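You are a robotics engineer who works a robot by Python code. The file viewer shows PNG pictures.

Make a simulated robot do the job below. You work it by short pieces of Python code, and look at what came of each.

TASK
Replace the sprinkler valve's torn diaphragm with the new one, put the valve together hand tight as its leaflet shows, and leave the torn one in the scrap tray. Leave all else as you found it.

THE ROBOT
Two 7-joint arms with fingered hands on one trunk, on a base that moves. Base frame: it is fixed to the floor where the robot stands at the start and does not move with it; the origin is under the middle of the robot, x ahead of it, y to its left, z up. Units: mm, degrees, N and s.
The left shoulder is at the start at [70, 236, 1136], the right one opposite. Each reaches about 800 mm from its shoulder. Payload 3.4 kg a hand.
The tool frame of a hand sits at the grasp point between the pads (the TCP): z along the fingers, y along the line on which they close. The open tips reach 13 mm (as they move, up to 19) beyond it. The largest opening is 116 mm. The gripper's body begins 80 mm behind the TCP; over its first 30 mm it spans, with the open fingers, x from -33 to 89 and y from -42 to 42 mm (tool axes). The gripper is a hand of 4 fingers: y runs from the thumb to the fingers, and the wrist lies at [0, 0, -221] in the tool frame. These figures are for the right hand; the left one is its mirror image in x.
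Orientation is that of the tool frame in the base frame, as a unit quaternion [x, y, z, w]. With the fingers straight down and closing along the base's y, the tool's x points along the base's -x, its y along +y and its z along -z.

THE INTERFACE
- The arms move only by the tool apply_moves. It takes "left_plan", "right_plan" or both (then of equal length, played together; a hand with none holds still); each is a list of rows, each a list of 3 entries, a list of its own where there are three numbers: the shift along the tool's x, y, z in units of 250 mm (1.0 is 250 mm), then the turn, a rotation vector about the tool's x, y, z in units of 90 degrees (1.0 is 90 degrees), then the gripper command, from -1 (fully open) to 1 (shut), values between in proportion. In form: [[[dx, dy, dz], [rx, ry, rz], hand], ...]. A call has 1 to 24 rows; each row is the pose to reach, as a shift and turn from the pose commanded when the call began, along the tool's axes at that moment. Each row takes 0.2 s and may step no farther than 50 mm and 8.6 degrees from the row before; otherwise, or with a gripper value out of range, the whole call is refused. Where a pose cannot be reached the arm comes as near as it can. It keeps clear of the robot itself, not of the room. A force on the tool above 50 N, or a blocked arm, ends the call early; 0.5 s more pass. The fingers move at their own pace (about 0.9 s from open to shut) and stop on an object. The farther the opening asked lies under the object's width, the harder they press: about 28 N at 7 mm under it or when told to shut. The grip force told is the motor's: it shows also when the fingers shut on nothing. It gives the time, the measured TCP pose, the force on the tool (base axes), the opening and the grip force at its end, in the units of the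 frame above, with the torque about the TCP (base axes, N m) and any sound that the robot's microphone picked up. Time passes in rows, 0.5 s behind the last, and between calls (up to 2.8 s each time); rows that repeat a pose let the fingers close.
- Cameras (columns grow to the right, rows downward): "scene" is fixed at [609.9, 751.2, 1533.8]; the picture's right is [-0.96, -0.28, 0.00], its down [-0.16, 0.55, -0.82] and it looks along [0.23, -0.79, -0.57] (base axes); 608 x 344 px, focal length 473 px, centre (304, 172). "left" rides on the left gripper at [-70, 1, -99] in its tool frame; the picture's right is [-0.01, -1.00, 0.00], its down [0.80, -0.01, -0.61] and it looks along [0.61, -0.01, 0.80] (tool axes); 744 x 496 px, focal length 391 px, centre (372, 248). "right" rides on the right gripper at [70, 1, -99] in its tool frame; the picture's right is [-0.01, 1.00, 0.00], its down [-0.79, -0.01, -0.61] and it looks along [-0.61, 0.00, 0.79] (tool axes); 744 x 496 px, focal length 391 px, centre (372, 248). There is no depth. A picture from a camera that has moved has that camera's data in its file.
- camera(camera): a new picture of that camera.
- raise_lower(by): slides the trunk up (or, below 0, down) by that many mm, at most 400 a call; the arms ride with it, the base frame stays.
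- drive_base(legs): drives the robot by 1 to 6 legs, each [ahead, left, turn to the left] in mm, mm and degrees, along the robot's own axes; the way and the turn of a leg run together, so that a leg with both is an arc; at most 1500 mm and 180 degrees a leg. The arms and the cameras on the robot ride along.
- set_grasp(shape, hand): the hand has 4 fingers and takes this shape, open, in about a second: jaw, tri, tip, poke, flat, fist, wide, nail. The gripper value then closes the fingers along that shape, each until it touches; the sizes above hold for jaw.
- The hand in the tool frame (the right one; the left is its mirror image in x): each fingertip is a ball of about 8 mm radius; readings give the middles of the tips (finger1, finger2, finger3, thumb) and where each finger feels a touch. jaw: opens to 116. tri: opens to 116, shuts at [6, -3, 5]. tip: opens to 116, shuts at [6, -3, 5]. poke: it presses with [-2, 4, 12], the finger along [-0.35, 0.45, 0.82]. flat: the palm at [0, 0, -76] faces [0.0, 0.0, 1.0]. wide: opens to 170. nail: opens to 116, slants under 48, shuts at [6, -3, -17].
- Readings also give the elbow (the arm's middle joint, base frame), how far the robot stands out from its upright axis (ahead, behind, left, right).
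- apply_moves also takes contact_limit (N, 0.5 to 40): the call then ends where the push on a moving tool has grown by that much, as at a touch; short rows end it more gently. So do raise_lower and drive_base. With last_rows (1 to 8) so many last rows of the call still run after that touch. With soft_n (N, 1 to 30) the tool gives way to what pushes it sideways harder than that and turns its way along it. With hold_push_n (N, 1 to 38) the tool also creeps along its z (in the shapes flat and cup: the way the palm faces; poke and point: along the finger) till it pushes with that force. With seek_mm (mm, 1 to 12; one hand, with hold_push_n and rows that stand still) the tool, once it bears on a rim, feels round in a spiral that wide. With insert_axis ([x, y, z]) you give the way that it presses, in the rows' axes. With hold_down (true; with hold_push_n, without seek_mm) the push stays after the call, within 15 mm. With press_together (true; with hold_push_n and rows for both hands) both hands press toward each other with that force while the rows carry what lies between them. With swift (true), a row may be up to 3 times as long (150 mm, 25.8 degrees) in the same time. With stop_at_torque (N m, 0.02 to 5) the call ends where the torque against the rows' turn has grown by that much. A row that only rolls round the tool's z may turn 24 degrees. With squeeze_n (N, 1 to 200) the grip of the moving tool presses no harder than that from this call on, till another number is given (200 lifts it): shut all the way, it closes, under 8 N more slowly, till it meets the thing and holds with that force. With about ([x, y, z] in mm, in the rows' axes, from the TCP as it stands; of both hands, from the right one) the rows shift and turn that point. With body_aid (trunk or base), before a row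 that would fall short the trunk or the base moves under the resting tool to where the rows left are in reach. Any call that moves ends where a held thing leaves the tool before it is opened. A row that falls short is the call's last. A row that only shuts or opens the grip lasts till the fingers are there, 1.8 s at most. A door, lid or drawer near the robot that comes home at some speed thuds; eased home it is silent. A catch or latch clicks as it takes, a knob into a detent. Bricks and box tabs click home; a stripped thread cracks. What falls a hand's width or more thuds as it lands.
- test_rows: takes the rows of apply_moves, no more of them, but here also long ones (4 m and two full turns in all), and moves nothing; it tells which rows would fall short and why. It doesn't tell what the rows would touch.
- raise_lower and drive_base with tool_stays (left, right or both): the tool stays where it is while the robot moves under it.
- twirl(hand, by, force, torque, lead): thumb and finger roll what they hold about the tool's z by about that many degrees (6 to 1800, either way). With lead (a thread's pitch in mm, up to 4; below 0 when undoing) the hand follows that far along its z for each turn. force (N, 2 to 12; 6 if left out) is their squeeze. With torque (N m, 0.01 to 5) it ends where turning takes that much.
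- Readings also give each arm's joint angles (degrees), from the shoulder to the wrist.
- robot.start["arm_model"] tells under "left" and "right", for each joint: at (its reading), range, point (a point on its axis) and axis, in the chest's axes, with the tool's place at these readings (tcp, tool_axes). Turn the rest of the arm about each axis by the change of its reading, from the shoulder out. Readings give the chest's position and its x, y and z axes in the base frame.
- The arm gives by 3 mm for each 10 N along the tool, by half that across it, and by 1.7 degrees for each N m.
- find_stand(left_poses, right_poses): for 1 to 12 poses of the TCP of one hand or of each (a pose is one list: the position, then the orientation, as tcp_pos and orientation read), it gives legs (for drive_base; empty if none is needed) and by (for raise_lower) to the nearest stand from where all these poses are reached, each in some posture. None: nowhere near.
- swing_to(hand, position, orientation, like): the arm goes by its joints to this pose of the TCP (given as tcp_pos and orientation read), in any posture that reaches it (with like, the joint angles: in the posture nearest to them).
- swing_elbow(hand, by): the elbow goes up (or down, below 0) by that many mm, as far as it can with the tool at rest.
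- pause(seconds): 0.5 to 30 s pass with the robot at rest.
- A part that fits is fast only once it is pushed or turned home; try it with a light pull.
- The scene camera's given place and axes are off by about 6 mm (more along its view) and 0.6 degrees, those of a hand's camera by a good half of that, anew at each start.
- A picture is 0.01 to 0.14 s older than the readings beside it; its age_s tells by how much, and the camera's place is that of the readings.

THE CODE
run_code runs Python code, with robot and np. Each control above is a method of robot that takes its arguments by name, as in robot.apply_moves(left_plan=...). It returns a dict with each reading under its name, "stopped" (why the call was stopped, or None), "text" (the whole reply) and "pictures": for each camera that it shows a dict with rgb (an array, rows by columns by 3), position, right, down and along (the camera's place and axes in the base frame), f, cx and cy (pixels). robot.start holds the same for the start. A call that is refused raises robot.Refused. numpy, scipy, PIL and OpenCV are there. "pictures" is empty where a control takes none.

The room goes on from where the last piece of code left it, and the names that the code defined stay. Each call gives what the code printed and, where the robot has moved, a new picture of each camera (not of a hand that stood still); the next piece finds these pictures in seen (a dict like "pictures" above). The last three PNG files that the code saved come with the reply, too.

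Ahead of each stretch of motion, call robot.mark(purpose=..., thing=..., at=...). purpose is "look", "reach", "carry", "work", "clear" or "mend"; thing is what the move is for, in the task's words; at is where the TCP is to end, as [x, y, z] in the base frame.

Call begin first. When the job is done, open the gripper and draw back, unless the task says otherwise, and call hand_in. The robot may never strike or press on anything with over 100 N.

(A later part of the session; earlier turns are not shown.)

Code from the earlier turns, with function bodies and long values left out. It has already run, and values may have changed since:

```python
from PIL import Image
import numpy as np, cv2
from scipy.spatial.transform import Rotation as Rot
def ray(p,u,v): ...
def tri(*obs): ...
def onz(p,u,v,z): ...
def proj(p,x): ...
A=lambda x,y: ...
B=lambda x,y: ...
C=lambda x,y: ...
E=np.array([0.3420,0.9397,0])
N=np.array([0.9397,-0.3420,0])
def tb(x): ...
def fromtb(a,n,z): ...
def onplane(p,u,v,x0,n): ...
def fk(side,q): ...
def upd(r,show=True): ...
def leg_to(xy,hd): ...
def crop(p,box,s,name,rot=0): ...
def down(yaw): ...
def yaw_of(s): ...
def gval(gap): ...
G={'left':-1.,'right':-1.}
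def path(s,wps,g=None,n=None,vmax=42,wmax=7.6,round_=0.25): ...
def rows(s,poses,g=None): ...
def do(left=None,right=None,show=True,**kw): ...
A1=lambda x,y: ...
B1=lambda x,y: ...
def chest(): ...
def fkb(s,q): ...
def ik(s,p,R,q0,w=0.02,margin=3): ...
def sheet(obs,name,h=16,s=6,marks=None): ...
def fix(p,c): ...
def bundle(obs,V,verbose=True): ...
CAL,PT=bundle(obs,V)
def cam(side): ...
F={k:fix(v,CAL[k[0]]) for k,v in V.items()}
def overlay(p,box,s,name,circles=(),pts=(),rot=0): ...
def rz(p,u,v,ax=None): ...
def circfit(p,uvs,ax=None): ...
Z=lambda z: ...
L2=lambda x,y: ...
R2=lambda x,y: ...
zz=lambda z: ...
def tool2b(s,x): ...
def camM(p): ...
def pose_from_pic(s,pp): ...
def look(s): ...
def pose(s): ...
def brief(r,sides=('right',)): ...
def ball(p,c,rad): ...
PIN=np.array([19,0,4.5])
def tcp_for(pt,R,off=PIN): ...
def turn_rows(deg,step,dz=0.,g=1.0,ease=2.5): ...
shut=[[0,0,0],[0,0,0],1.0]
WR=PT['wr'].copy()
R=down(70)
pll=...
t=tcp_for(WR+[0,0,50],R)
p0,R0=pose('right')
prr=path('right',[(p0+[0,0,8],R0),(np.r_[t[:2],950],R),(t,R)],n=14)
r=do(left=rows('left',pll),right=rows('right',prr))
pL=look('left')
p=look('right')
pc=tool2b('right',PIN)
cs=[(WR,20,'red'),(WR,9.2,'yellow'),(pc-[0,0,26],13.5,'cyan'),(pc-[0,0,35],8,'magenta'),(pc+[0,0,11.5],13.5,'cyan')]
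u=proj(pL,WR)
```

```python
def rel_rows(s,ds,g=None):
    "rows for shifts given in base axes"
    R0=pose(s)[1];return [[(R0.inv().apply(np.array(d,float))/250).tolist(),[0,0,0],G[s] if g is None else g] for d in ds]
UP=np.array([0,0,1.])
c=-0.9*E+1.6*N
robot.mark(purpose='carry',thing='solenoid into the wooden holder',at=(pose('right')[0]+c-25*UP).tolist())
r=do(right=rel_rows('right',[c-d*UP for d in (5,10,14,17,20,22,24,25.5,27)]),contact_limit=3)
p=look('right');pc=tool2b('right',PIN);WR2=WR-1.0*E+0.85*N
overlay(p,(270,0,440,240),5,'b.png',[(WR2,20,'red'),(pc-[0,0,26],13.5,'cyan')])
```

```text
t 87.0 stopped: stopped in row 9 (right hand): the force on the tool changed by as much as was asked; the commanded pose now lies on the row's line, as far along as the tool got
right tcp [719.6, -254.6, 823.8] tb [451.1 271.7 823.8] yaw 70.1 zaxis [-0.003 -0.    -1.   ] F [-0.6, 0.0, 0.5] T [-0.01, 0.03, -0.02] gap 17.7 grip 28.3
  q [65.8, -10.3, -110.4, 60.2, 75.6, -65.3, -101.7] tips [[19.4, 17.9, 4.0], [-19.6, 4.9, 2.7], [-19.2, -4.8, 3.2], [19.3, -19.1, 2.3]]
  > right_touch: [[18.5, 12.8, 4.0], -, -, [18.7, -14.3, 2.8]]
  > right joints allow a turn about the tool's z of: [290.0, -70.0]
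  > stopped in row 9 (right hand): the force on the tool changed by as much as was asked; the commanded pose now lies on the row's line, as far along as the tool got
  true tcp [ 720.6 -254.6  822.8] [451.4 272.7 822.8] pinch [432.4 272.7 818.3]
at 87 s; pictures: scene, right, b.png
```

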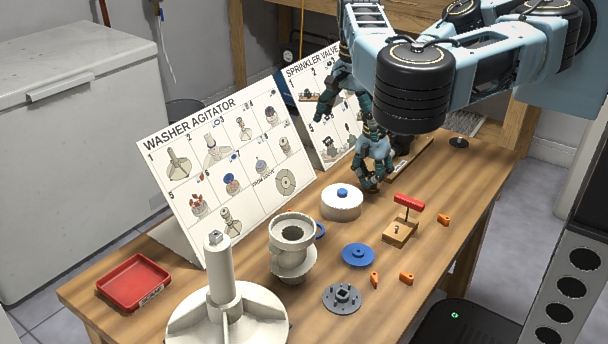

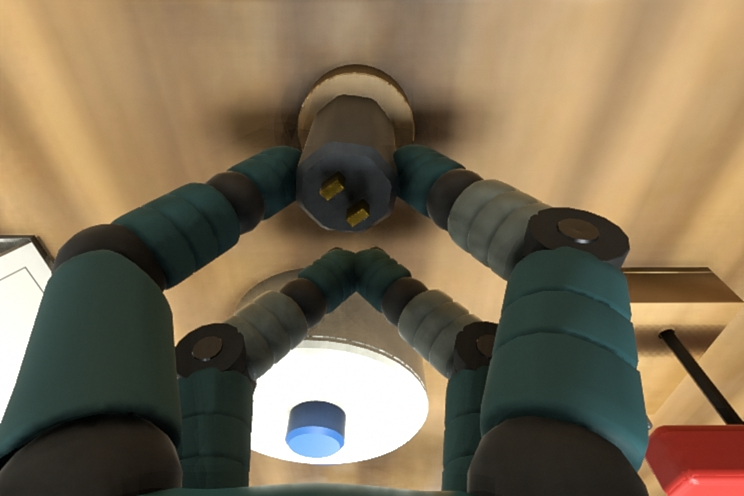

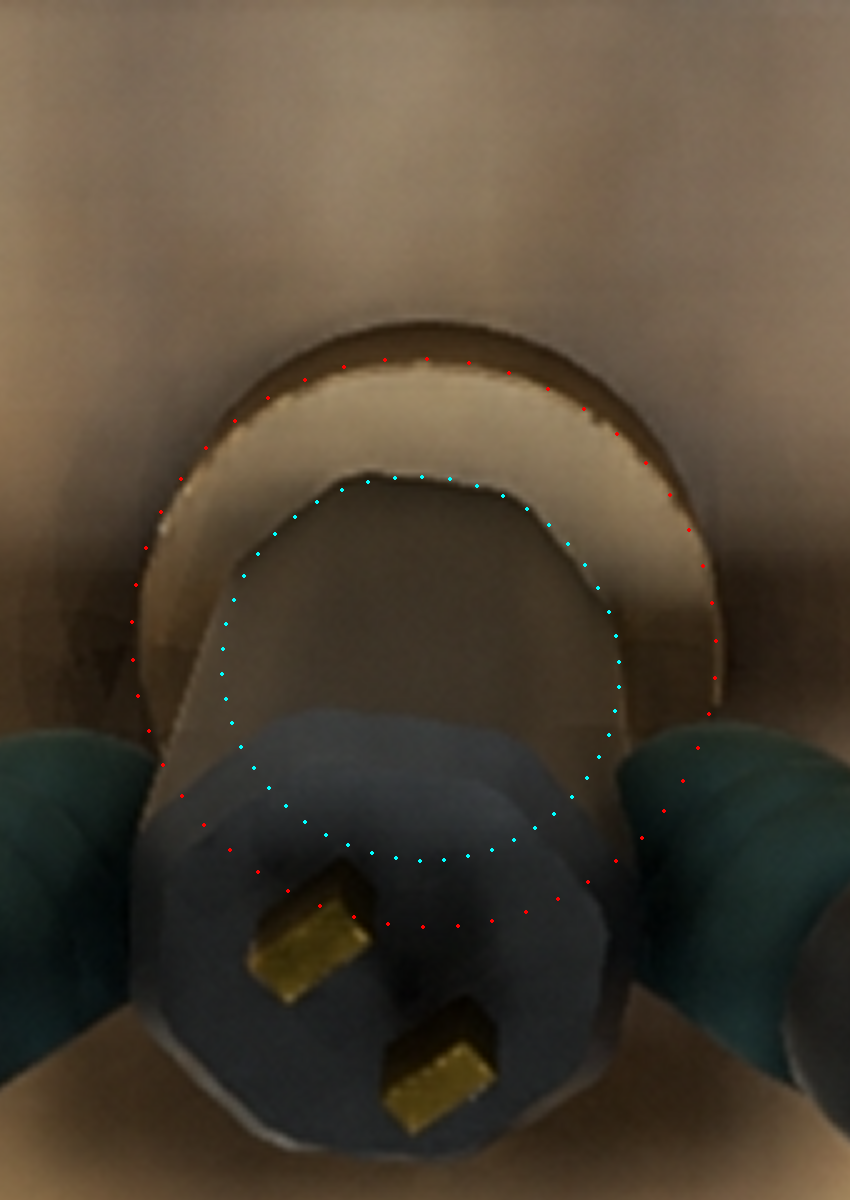

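```python
SOLPOSE=pose('right')
robot.mark(purpose='clear',thing='solenoid',at=(SOLPOSE[0]+[0,0,120]).tolist())
r=upd(robot.set_grasp(shape='jaw',hand='right'),False);G['right']=-1;brief(r)
def ypath(s,wps,n,ease=2.5,rnd=1.0):
    "wps: (pos, unwrapped yaw); first yaw taken from the present pose; tool kept straight down"
    p0,R0=pose(s);y0=yaw_of(s)
    P=np.array([p0]+[w[0] for w in wps],float);Y=np.array([0]+[w[1] for w in wps],float)
    c=np.r_[0,np.cumsum([max(np.linalg.norm(P[i]-P[i-1])/40,abs(Y[i]-Y[i-1])/20,1e-3) for i in range(1,len(P))])];L=c[-1]
    k=np.arange(1,n+1);w=np.minimum(1,np.minimum(k,n+1-k)/ease);u=np.cumsum(w)/w.sum()*L
    tilt=(down(y0).inv()*R0).as_rotvec();o=[]
    for t in u:
        h=max(0,min(rnd,t,L-t));ts=np.linspace(t-h,t+h,9)
        p=np.array([np.interp(ts,c,P[:,j]).mean() for j in range(3)]);y=np.interp(ts,c,Y).mean()
        o.append((p,down(y0+y)*Rot.from_rotvec(tilt*(1-t/L)),y))
    return o
def yrows(s,poses,g=None):
    rw=rows(s,[(a,b) for a,b,_ in poses],g)
    return rw
y0=yaw_of('right');p0=pose('right')[0];dy=-200-y0
pl=ypath('right',[(p0+[0,0,45],0),(np.r_[p0[:2],945],-35),(Z(945),-190),(Z(925),dy)],20)
rw=yrows('right',pl)
print(np.round([x[1] for x in rw],2)[-6:])
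print(robot.test_rows(right_plan=rw)['text'])
```

```text
t 87.9 stopped: None
right tcp [719.9, -254.6, 823.4] tb [451.2 272.  823.4] yaw 70.1 zaxis [-0.003  0.    -1.   ] F [-0.1, -0.2, 0.4] T [-0.03, 0.0, -0.01] gap 113.9 grip 0.1
  q [65.8, -10.2, -110.5, 60.2, 75.6, -65.2, -101.7] tips [[18.4, 59.8, 5.5], [-18.6, 60.2, 7.3], [-18.8, -59.9, 6.1], [18.7, -64.1, 5.5]]
  true tcp [ 721.  -254.7  822.5] [451.5 273.  822.5] pinch [432.5 273.  818. ]
[[ 0.    0.   -1.75]
 [ 0.    0.   -1.57]
 [ 0.    0.   -1.39]
 [ 0.    0.   -1.21]
 [ 0.    0.   -1.07]
 [ 0.    0.   -1.  ]]
right hand would fall short: row 14, 15, 16, 17, 18, 19, 20 (row 14: joint 7 at its end (1 is at the shoulder); short by 5.0 mm and 102.0 degrees; another posture of the arm reaches the last pose; with body_aid the robot looks for a place from which the rows are in reach)
right fingertips at the last pose, as now bent (base frame): [[661.0, -520.0, 921.0], [626.0, -507.0, 920.0], [667.0, -395.0, 920.0], [704.0, -404.0, 922.0]]
at 88 s; pictures: scene, right
```

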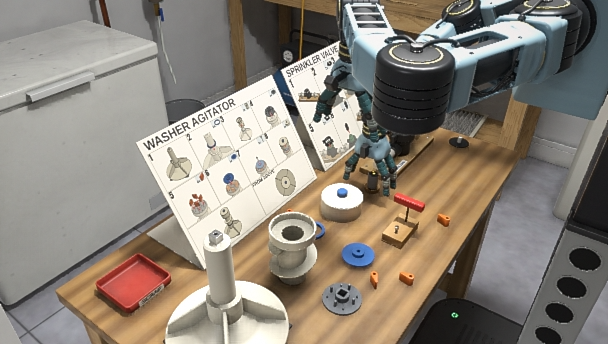

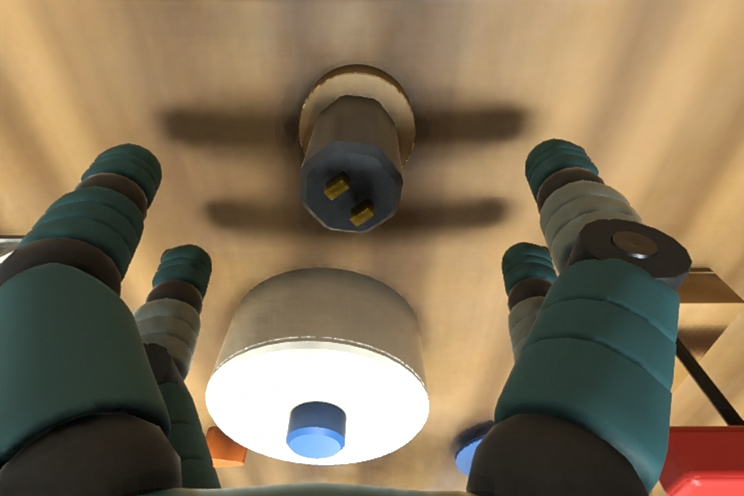

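```python
def yrows(s,poses,g=None):
    rw=rows(s,[(a,b) for a,b,_ in poses],g)
    for x,(_,_,y) in zip(rw,poses):
        v=np.array(x[1])*90
        if abs(v[2]+y)>180: v=v-360*v/np.linalg.norm(v)
        x[1]=(v/90).tolist()
    return rw
rw=yrows('right',pl,g=gval(108))
tx=robot.test_rows(right_plan=rw)['text'];print(tx)
if 'every row' in tx:
    robot.mark(purpose='reach',thing='ring nut of the valve',at=Z(867).tolist())
    r=do(right=rw,swift=True)
    p=look('right');overlay(p,(200,0,520,240),4,'a.png',[(Z(872),39.2,'red'),(Z(903),13.5,'yellow')])
```

```text
every row is in reach
right fingertips at the last pose, as now bent (base frame): [[661.0, -520.0, 921.0], [626.0, -507.0, 920.0], [667.0, -395.0, 920.0], [704.0, -404.0, 922.0]]
t 92.5 stopped: None
right tcp [664.8, -457.9, 928.8] tb [241.3 289.7 928.8] yaw 160.0 zaxis [-0.003  0.002 -1.   ] F [-0.2, 0.2, 1.1] T [0.0, 0.0, 0.03] gap 108.6 grip 0.0
  q [61.5, 37.9, -84.5, 107.2, 65.0, -85.0, 159.9] tips [[18.6, 62.6, 4.2], [-19.5, 62.0, 4.1], [-18.4, -62.2, 5.2], [19.2, -61.4, 5.3]]
  > right joints allow a turn about the tool's z of: [10.0, -330.0]
  true tcp [ 665.3 -456.5  926.9] [242.9 289.7 926.9] pinch [242.9 308.7 922.4]
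at 92 s; pictures: scene, right, a.png
```

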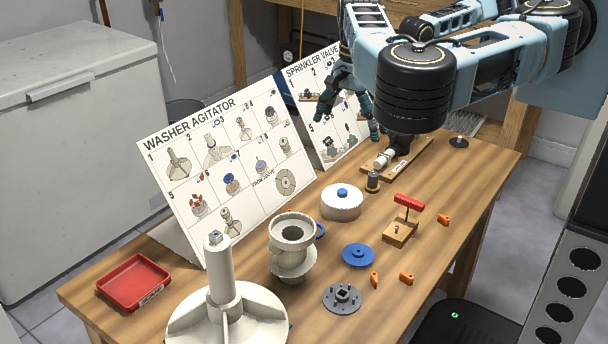

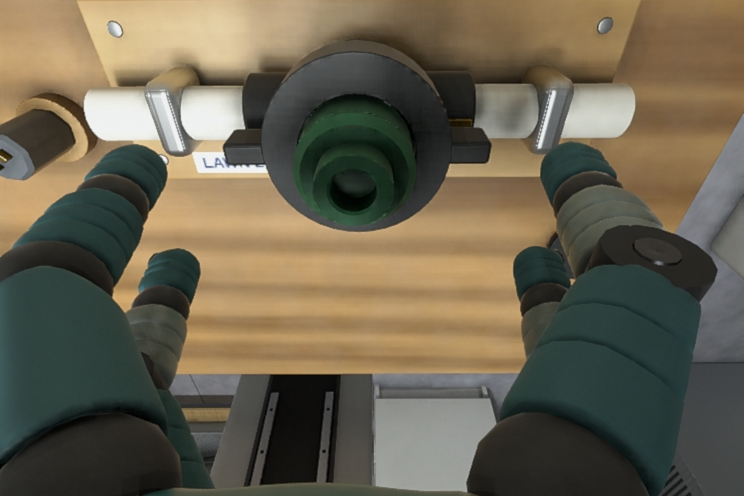

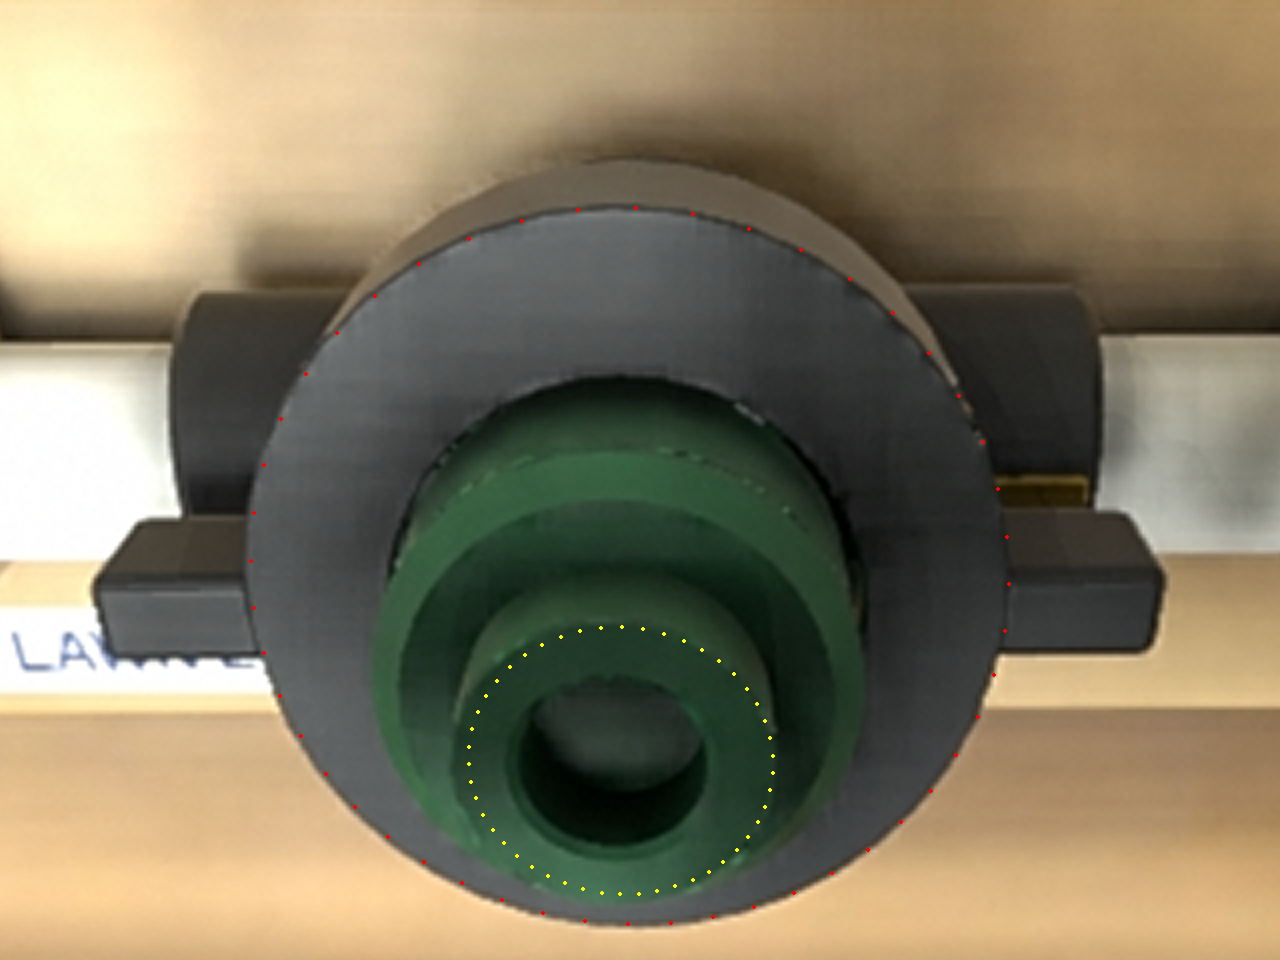

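```python
R=down(160.2)
r=do(right=rows('right',path('right',[(Z(866.5)+0.3*E,R)],n=5),g=gval(100)),show=False)
r=do(right=[shut,shut])
print(robot.camera(camera='right')['text'])
p=look('right');overlay(p,(0,0,744,496),1.6,'a.png',[(Z(872),39.2,'red')])
```

```text
t 96.1 stopped: None
right tcp [665.3, -456.9, 867.4] tb [242.5 289.9 867.4] yaw 160.4 zaxis [ 0.003 -0.003 -1.   ] F [-0.4, 0.5, 0.3] T [0.03, 0.02, 0.01] gap 63.5 grip 27.9
  q [57.1, 35.1, -88.8, 99.8, 59.6, -77.7, 157.9] tips [[19.2, 40.2, 4.7], [-19.4, 39.0, 5.4], [-18.8, -40.3, 4.6], [19.2, -40.2, 3.3]]
  > left_mean force: [0.2, -0.09, -0.03]
  > right_mean force: [0.13, 0.52, -0.16]
  > right_touch: [[17.2, 35.1, 5.1], [-16.8, 34.8, 4.6], [-18.1, -34.9, 5.4], [17.3, -36.0, 4.1]]
  > right joints allow a turn about the tool's z of: [60.0, -340.0]
  true tcp [ 665.8 -456.6  866.8] [242.9 290.2 866.8] pinch [243.1 309.2 862.4]
taken
at 96 s; pictures: scene, right, a.png
```

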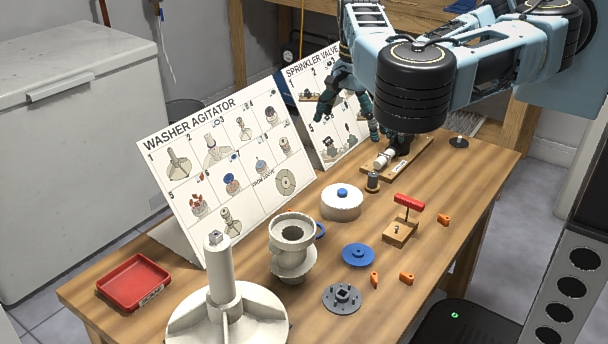

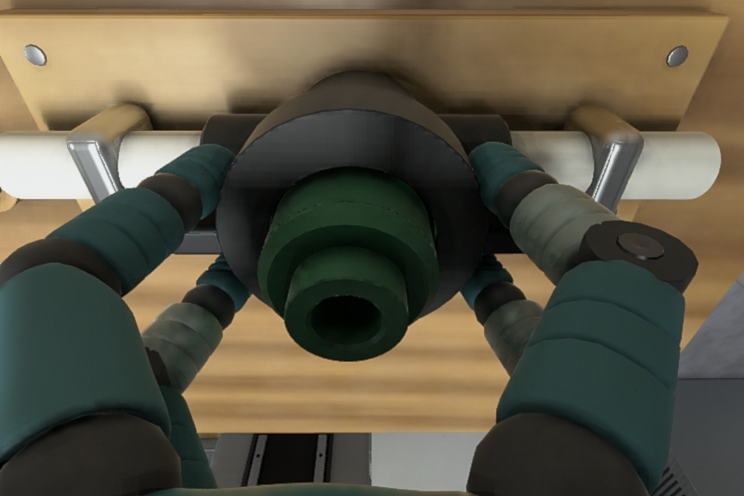

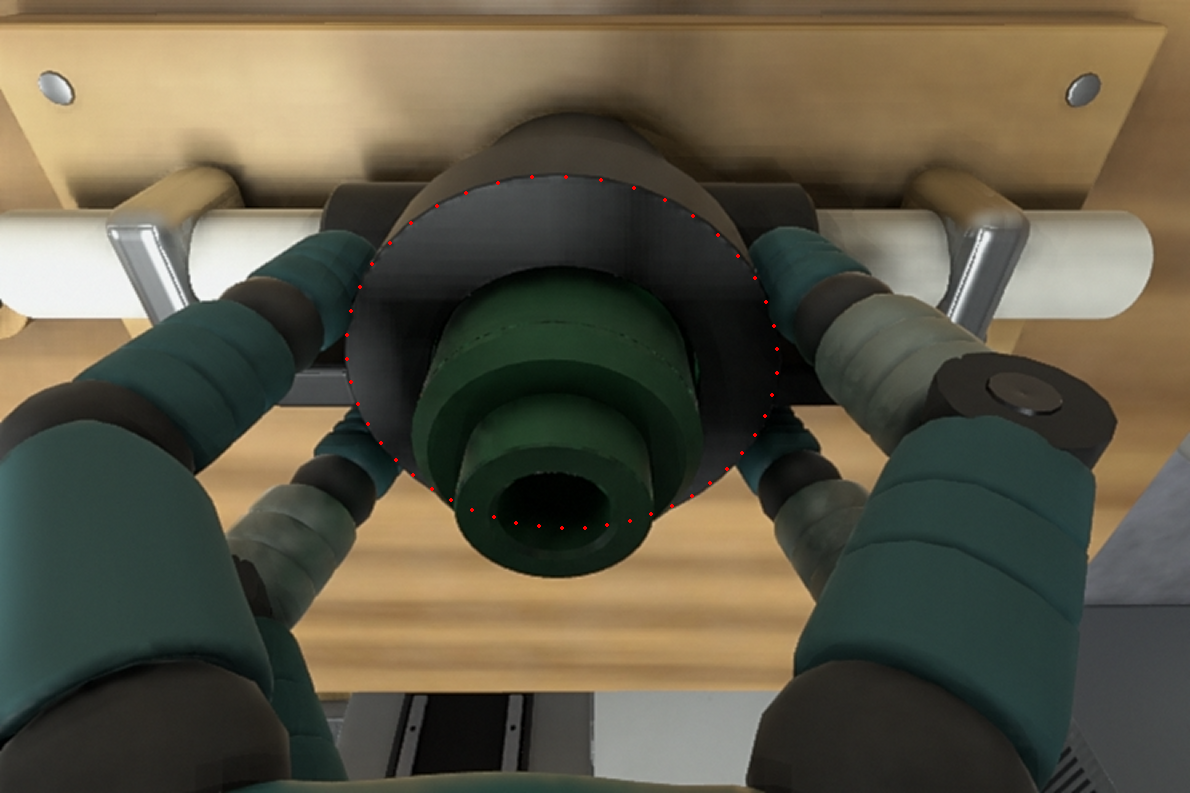

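```python
robot.mark(purpose='work',thing='unscrew the ring nut',at=Z(870).tolist())
r=do(right=turn_rows(-15,4,dz=0))
```

```text
t 97.7 stopped: None
right tcp [665.3, -456.9, 866.3] tb [242.5 289.9 866.3] yaw 174.9 zaxis [-0.003 -0.005 -1.   ] F [-1.3, 0.7, 0.5] T [-0.01, 0.04, -0.08] gap 61.5 grip 27.8
  q [58.3, 34.8, -90.1, 99.5, 60.6, -77.2, 143.7] tips [[19.2, 40.2, 4.7], [-18.8, 39.0, 4.8], [-19.0, -38.9, 5.0], [20.4, -38.5, 3.9]]
  > right_touch: [[17.4, 35.5, 4.5], [-16.5, 35.0, 4.6], [-16.9, -33.6, 5.2], [17.8, -34.0, 4.1]]
  > right joints allow a turn about the tool's z of: [30.0, -320.0]
  true tcp [ 665.9 -456.8  864.7] [242.8 290.4 864.7] pinch [247.6 308.7 860.1]
at 98 s; pictures: scene, right
```

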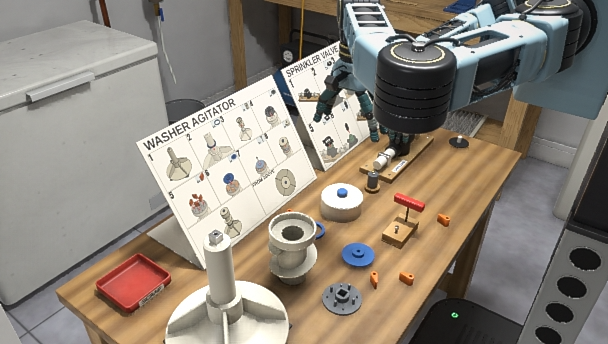

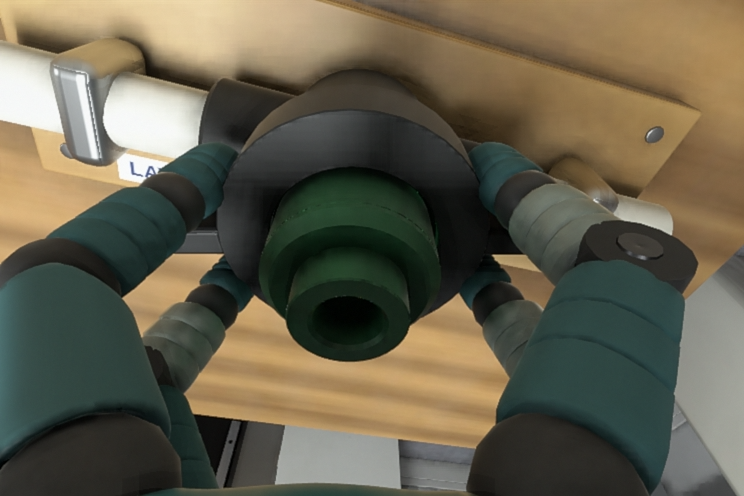

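```python
try: r=do(right=turn_rows(-303,16,dz=-3.5))
except robot.Refused as e:
    print(e);r=do(right=turn_rows(-303,16,dz=-3.5),swift=True)
```

```text
t 102.5 stopped: None
right tcp [665.7, -457.3, 870.2] tb [242.2 290.4 870.2] yaw 118.4 zaxis [-0.    -0.007 -1.   ] F [1.4, 1.8, -1.9] T [0.03, 0.06, -0.06] gap 61.2 grip 27.9
  q [84.6, 28.8, -121.4, 100.2, 77.4, -58.0, -151.4] tips [[19.2, 40.2, 4.7], [-18.8, 39.0, 4.8], [-19.0, -38.9, 5.0], [20.4, -38.5, 3.9]]
  > right_touch: [[16.0, 35.2, 4.5], [-16.4, 34.9, 5.4], [-16.6, -33.6, 5.2], [17.6, -33.9, 3.8]]
  > right joints allow a turn about the tool's z of: [360.0, -20.0]
  true tcp [ 667.8 -456.1  868.4] [244.1 291.9 868.4] pinch [231.4 306.1 864.1]
at 103 s; pictures: scene, right
```

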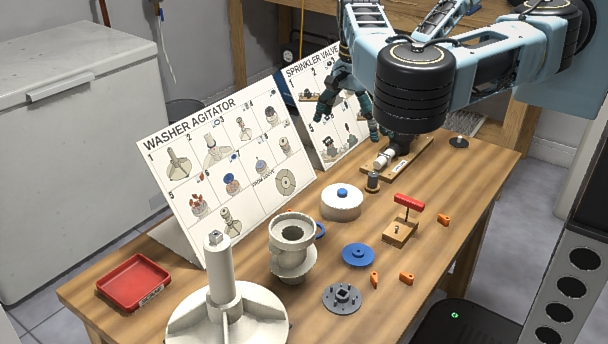

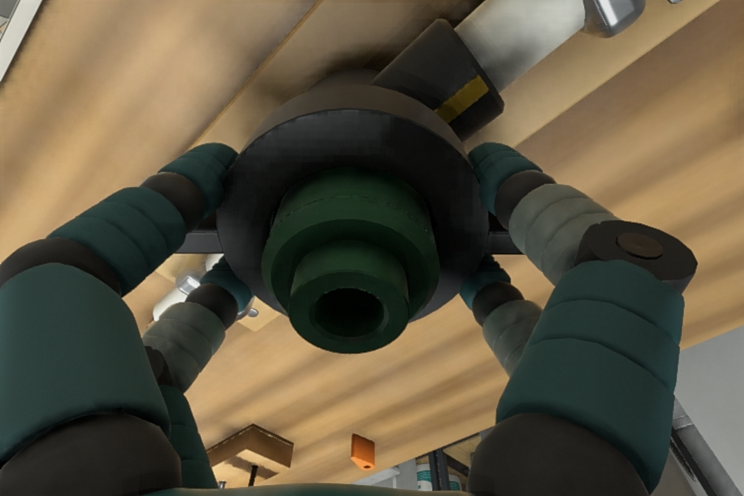

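```python
opn=[[0,0,0],[0,0,0],-1.0]
r=do(right=[opn]+turn_rows(305,21,dz=0.7,g=-1.0))
p=look('right');Image.fromarray(p['rgb']).save('a.png')
r=do(right=[shut,shut],show=False)
r=do(right=turn_rows(-305,16,dz=-4.0))
```

```text
t 107.6 stopped: None
right tcp [665.7, -457.5, 869.0] tb [242.  290.4 869. ] yaw 173.2 zaxis [-0.001 -0.001 -1.   ] F [-0.2, 0.2, -0.8] T [0.0, 0.02, 0.01] gap 114.8 grip 0.0
  q [58.7, 35.2, -90.0, 99.9, 61.1, -77.2, 145.3] tips [[19.3, 66.5, 4.0], [-19.0, 65.5, 3.6], [-18.7, -66.1, 4.6], [17.9, -66.4, 4.8]]
  > right joints allow a turn about the tool's z of: [30.0, -320.0]
  true tcp [ 666.9 -457.4  867.1] [242.5 291.5 867.1] pinch [246.8 310.  862.6]
t 114.9 stopped: None
right tcp [665.1, -457.7, 871.6] tb [241.6 289.9 871.6] yaw 118.1 zaxis [-0.001 -0.003 -1.   ] F [-2.2, 0.8, -7.1] T [0.04, 0.19, -0.05] gap 62.0 grip 27.9
  q [84.0, 29.3, -120.5, 100.2, 77.1, -58.5, -151.5] tips [[19.1, 39.0, 5.2], [-19.1, 39.1, 4.7], [-19.3, -39.9, 4.9], [20.2, -38.7, 3.4]]
  > right_touch: [[16.4, 36.1, 3.9], [-15.6, 36.6, 4.2], [-15.9, -36.0, 4.7], [17.0, -35.3, 3.4]]
  > right joints allow a turn about the tool's z of: [360.0, -20.0]
  true tcp [ 667.7 -457.6  870.8] [242.6 292.3 870.8] pinch [229.9 306.4 866.4]
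at 115 s; pictures: scene, a.png
```

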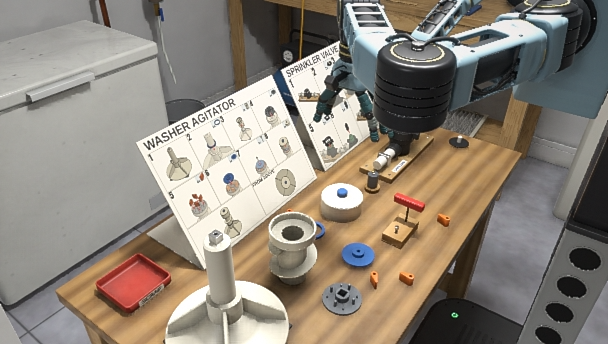

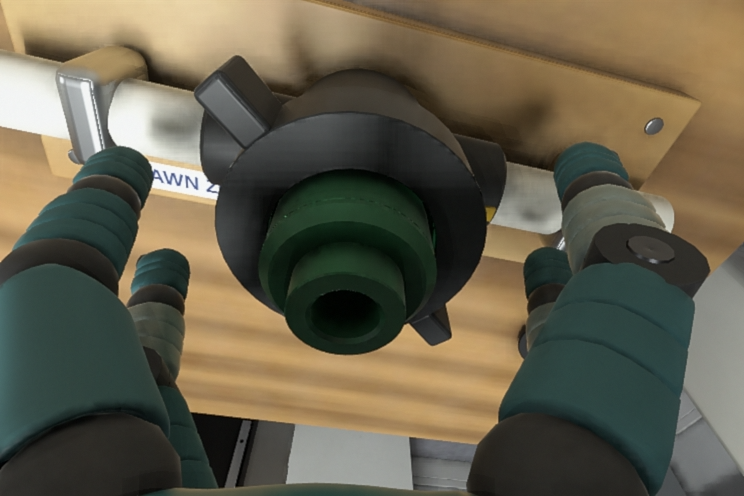

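```python
pl=[[[0,0,2/250],[0,0,0],1.0],[[0,0,2/250],[0,0,0],-1.0]]+[[[0,0,2/250],a[1],a[2]] for a in turn_rows(305,21,g=-1.0)]
r=do(right=pl)
p=look('right');Image.fromarray(p['rgb']).save('a.png')
r=do(right=[shut,shut],show=False)
r=do(right=turn_rows(-305,16,dz=-3.5))
p=look('right');Image.fromarray(p['rgb']).save('b.png')
```

```text
t 120.1 stopped: None
right tcp [665.1, -457.7, 872.1] tb [241.6 289.9 872.1] yaw 173.1 zaxis [-0.001 -0.002 -1.   ] F [0.4, 0.0, -0.6] T [0.02, 0.01, -0.01] gap 114.9 grip 0.0
  q [58.9, 35.3, -90.1, 100.2, 61.3, -77.2, 145.5] tips [[18.2, 67.3, 5.1], [-19.0, 66.5, 4.1], [-19.1, -66.0, 4.0], [19.1, -65.3, 4.7]]
  > right joints allow a turn about the tool's z of: [30.0, -320.0]
  true tcp [ 665.3 -457.2  870.5] [242.2 290.  870.5] pinch [246.5 308.5 866. ]
t 127.5 stopped: None
right tcp [665.6, -456.3, 874.5] tb [243.1 289.9 874.5] yaw 118.0 zaxis [-0.001 -0.002 -1.   ] F [-0.4, -0.6, -4.8] T [0.01, 0.09, -0.08] gap 61.5 grip 27.8
  q [84.3, 29.4, -120.4, 100.4, 77.5, -58.7, -151.7] tips [[19.6, 38.0, 3.5], [-18.9, 38.9, 5.1], [-18.9, -38.9, 4.6], [19.7, -39.0, 4.5]]
  > right_touch: [[17.2, 34.6, 4.4], [-17.0, 35.0, 4.8], [-16.7, -34.1, 4.5], [17.7, -35.2, 3.3]]
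  > right joints allow a turn about the tool's z of: [330.0, -20.0]
  true tcp [ 666.7 -457.8  871.6] [242.1 291.5 871.6] pinch [229.4 305.7 867.2]
at 128 s; pictures: scene, a.png, b.png
```

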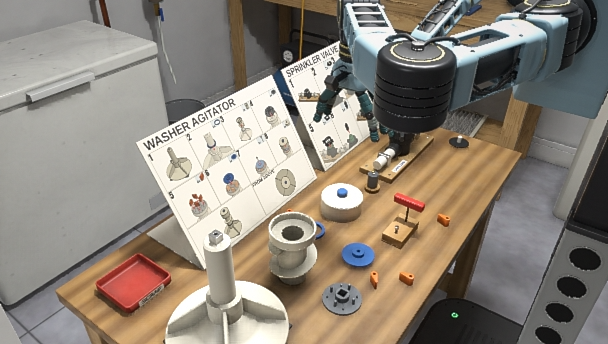

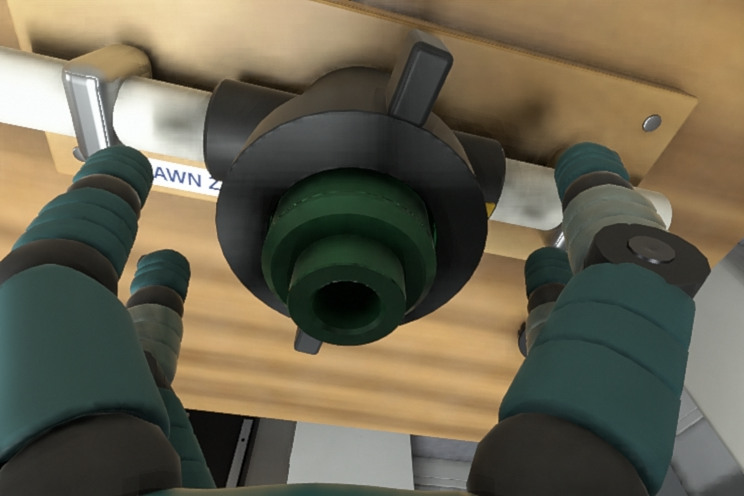

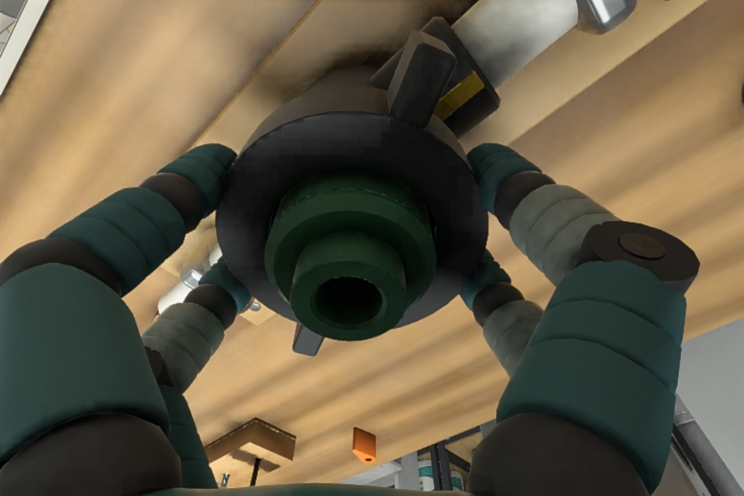

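```python
pl=[[[0,0,1.3/250],[0,0,0],1.0],[[0,0,1.3/250],[0,0,0],-1.0]]+[[[0,0,1.3/250],a[1],a[2]] for a in turn_rows(290,21,g=-1.0)]
r=do(right=pl)
p=look('right');Image.fromarray(p['rgb']).save('a.png')
r=do(right=[shut,shut],show=False)
r=do(right=turn_rows(-180,16,dz=-2.8))
p=look('right');Image.fromarray(p['rgb']).save('b.png')
```

```text
t 132.7 stopped: None
right tcp [665.2, -456.4, 874.0] tb [242.9 289.6 874. ] yaw -172.0 zaxis [-0.001 -0.007 -1.   ] F [-0.3, 1.1, 0.2] T [-0.02, 0.01, 0.0] gap 115.4 grip 0.0
  q [61.2, 35.3, -92.7, 100.6, 62.3, -76.2, 131.8] tips [[18.9, 65.7, 3.2], [-18.9, 66.4, 3.9], [-19.3, -65.6, 4.8], [19.7, -65.5, 5.2]]
  > right joints allow a turn about the tool's z of: [90.0, -310.0]
  true tcp [ 666.  -456.4  872.4] [243.1 290.3 872.4] pinch [252.  307.1 867.9]
t 138.6 stopped: None
right tcp [666.4, -457.6, 877.4] tb [242.2 291.1 877.4] yaw 8.3 zaxis [ 0.003 -0.004 -1.   ] F [0.4, -0.4, 0.5] T [-0.01, -0.01, -0.02] gap 61.6 grip 28.1
  q [78.3, 32.7, -112.0, 101.4, 72.9, -64.7, -43.3] tips [[18.5, 40.0, 4.9], [-18.9, 38.5, 4.4], [-18.9, -39.6, 4.7], [18.8, -39.2, 4.1]]
  > right_touch: [[16.7, 35.5, 5.0], [-16.6, 35.0, 5.4], [-16.8, -34.4, 5.7], [18.2, -33.3, 4.7]]
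  > right joints allow a turn about the tool's z of: [220.0, -130.0]
  true tcp [ 666.2 -455.4  875.6] [244.2 290.2 875.6] pinch [235.1 273.5 871. ]
at 139 s; pictures: scene, right, a.png, b.png
```

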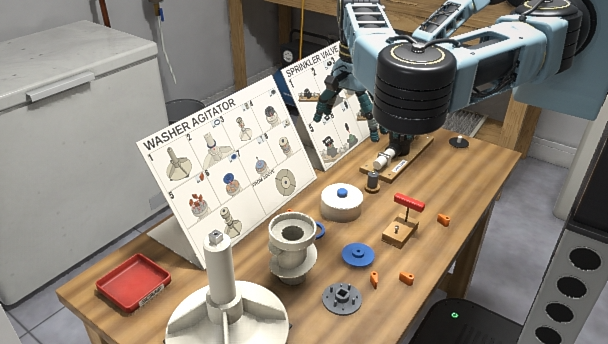

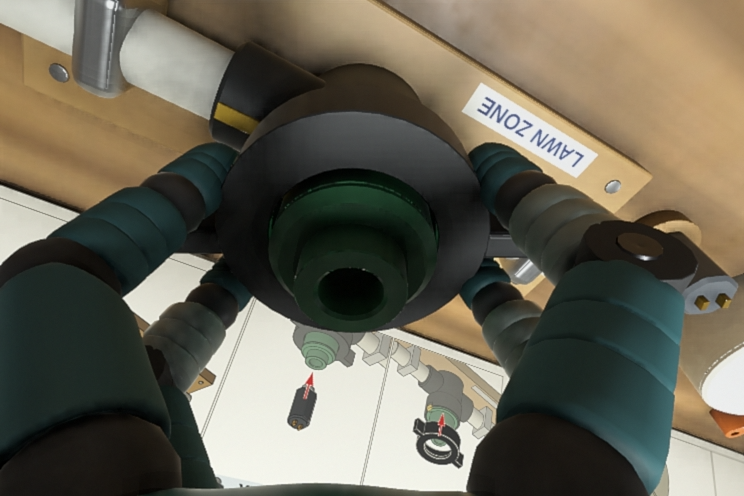

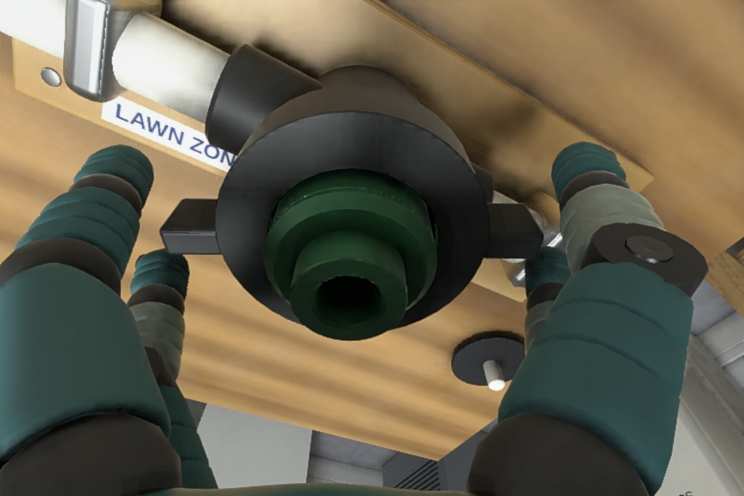

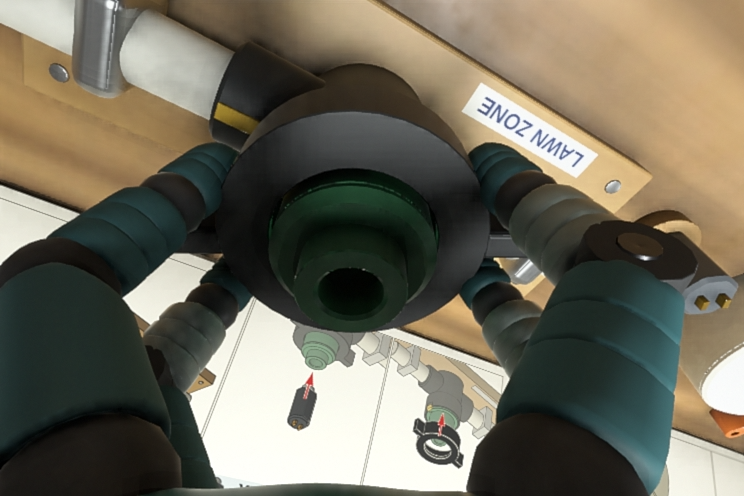

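```python
RINGOFF=pose('right');TZ=780.5
RP=fromtb(295,125,TZ+15.5)
robot.mark(purpose='carry',thing='ring nut to the table',at=RP.tolist())
r=do(right=[[[0,0,-d/250],[0,0,0],1.0] for d in (3,8,13,18,23,28)],contact_limit=6)
if not r['stopped']:
    p0,R0=pose('right');R=down(-20)
    pl=path('right',[(np.r_[p0[:2],940],R0),(np.r_[RP[:2]+60*N[:2],935],R),(RP+[0,0,70],R),(RP+[0,0,10],R)],n=13)
    r=do(right=rows('right',pl))
    pL=look('left');crop(pL,(300,280,480,460),5,'a.png',180)
```

```text
t 140.5 stopped: None
right tcp [665.4, -456.6, 903.9] tb [242.8 289.9 903.9] yaw 8.3 zaxis [ 0.003 -0.004 -1.   ] F [0.5, -0.1, -1.5] T [0.0, 0.0, -0.02] gap 61.6 grip 27.2
  q [80.9, 34.5, -110.3, 105.0, 74.8, -67.8, -42.9] tips [[18.5, 40.0, 4.9], [-18.9, 38.5, 4.4], [-18.9, -39.6, 4.7], [18.8, -39.2, 4.1]]
  > right_touch: [[17.7, 36.1, 5.2], [-17.6, 34.8, 5.2], [-16.9, -33.7, 5.4], [19.2, -33.6, 4.4]]
  > right joints allow a turn about the tool's z of: [220.0, -130.0]
  true tcp [ 666.4 -456.5  904.1] [243.2 290.7 904.1] pinch [234.2 274.  899.6]
t 143.7 stopped: None
right tcp [527.0, -353.3, 807.5] tb [292.5 124.5 807.5] yaw -20.2 zaxis [-0.003 -0.002 -1.   ] F [0.0, 0.5, -1.0] T [-0.01, -0.02, 0.0] gap 61.6 grip 28.0
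  q [63.6, 23.3, -120.6, 113.2, 48.0, -66.6, 16.5] tips [[18.5, 40.0, 4.9], [-18.9, 38.5, 4.4], [-18.9, -39.6, 4.7], [18.8, -39.2, 4.1]]
  > right_touch: [[17.3, 35.1, 4.8], [-17.3, 34.6, 4.8], [-16.4, -34.9, 5.6], [16.9, -35.3, 3.6]]
  > right joints allow a turn about the tool's z of: [230.0, -210.0]
  true tcp [ 528.5 -352.2  805.8] [294.1 125.5 805.8] pinch [294.1 106.4 801.3]
at 144 s; pictures: scene, right, a.png
```

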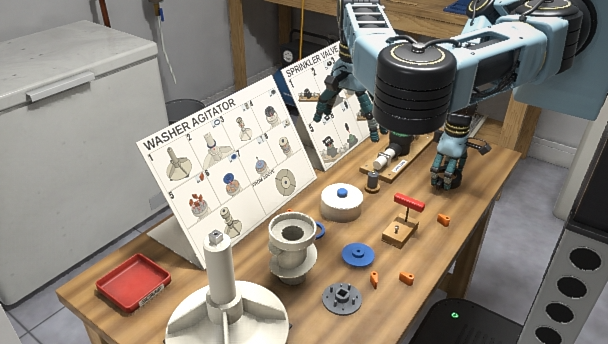

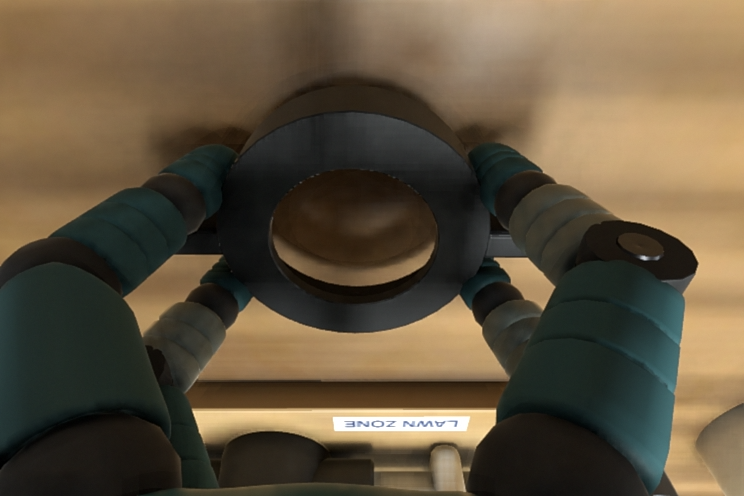

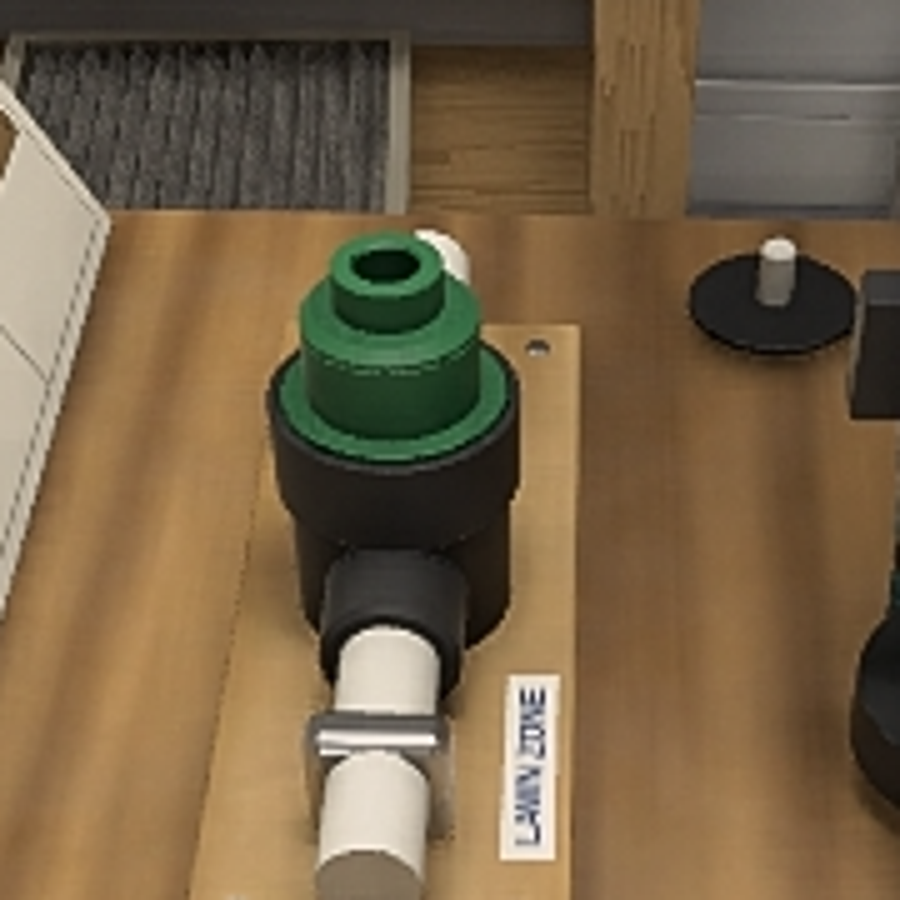

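```python
r=do(right=[[[0,0,d/250],[0,0,0],1.0] for d in (4,7,9,11,13,15)],contact_limit=3)
RINGPARK=pose('right')
if r['stopped']:
    robot.mark(purpose='clear',thing='ring nut',at=(RINGPARK[0]+[0,0,60]).tolist())
    r=do(right=[[[0,0,0],[0,0,0],gval(92)]],show=False)
    p0,R0=RINGPARK;R=down(-20)
    robot.mark(purpose='reach',thing='bonnet of the valve',at=Z(881).tolist())
    pl=path('right',[(p0+[0,0,60],R0),(fromtb(270,190,940),R),(Z(935),R)],n=9)
    r=do(right=rows('right',pl,g=gval(70)))
    p=look('right');overlay(p,(200,0,520,260),4,'a.png',[(Z(866),31,'red'),(Z(903),14.3,'yellow'),(Z(887),24,'cyan'),(Z(864),34.5,'magenta')])
```

```text
t 145.7 stopped: stopped in row 6 (right hand): the force on the tool changed by as much as was asked; the commanded pose now lies on the row's line, as far along as the tool got
right tcp [527.4, -350.5, 794.8] tb [295.3 123.9 794.8] yaw -20.2 zaxis [-0.004  0.001 -1.   ] F [0.2, -0.1, 1.5] T [0.06, -0.04, 0.0] gap 61.7 grip 27.2
  q [62.1, 22.6, -121.0, 110.9, 46.9, -65.4, 16.3] tips [[18.5, 40.0, 4.9], [-18.9, 38.5, 4.4], [-18.9, -39.6, 4.7], [18.8, -39.2, 4.1]]
  > right_touch: [[17.0, 34.8, 4.7], [-17.2, 34.6, 5.6], [-17.3, -35.0, 4.8], [16.6, -35.4, 3.9]]
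  > right joints allow a turn about the tool's z of: [230.0, -210.0]
  > stopped in row 6 (right hand): the force on the tool changed by as much as was asked; the commanded pose now lies on the row's line, as far along as the tool got
  true tcp [ 527.9 -350.   793.2] [295.9 124.2 793.2] pinch [296.  105.2 788.8]
t 149.3 stopped: None
right tcp [664.2, -458.6, 936.6] tb [240.5 289.4 936.6] yaw -20.0 zaxis [ 0.002 -0.004 -1.   ] F [0.1, 0.1, 0.4] T [0.02, -0.02, 0.01] gap 70.2 grip 0.0
  q [83.3, 36.8, -106.8, 108.7, 77.3, -72.3, -14.7] tips [[18.6, 43.5, 5.8], [-19.1, 42.3, 5.6], [-18.9, -43.4, 4.9], [18.6, -42.5, 5.5]]
  > right joints allow a turn about the tool's z of: [190.0, -150.0]
  true tcp [ 665.5 -457.5  935.1] [241.9 290.2 935.1] pinch [241.9 271.2 930.5]
at 149 s; pictures: scene, right, a.png
```

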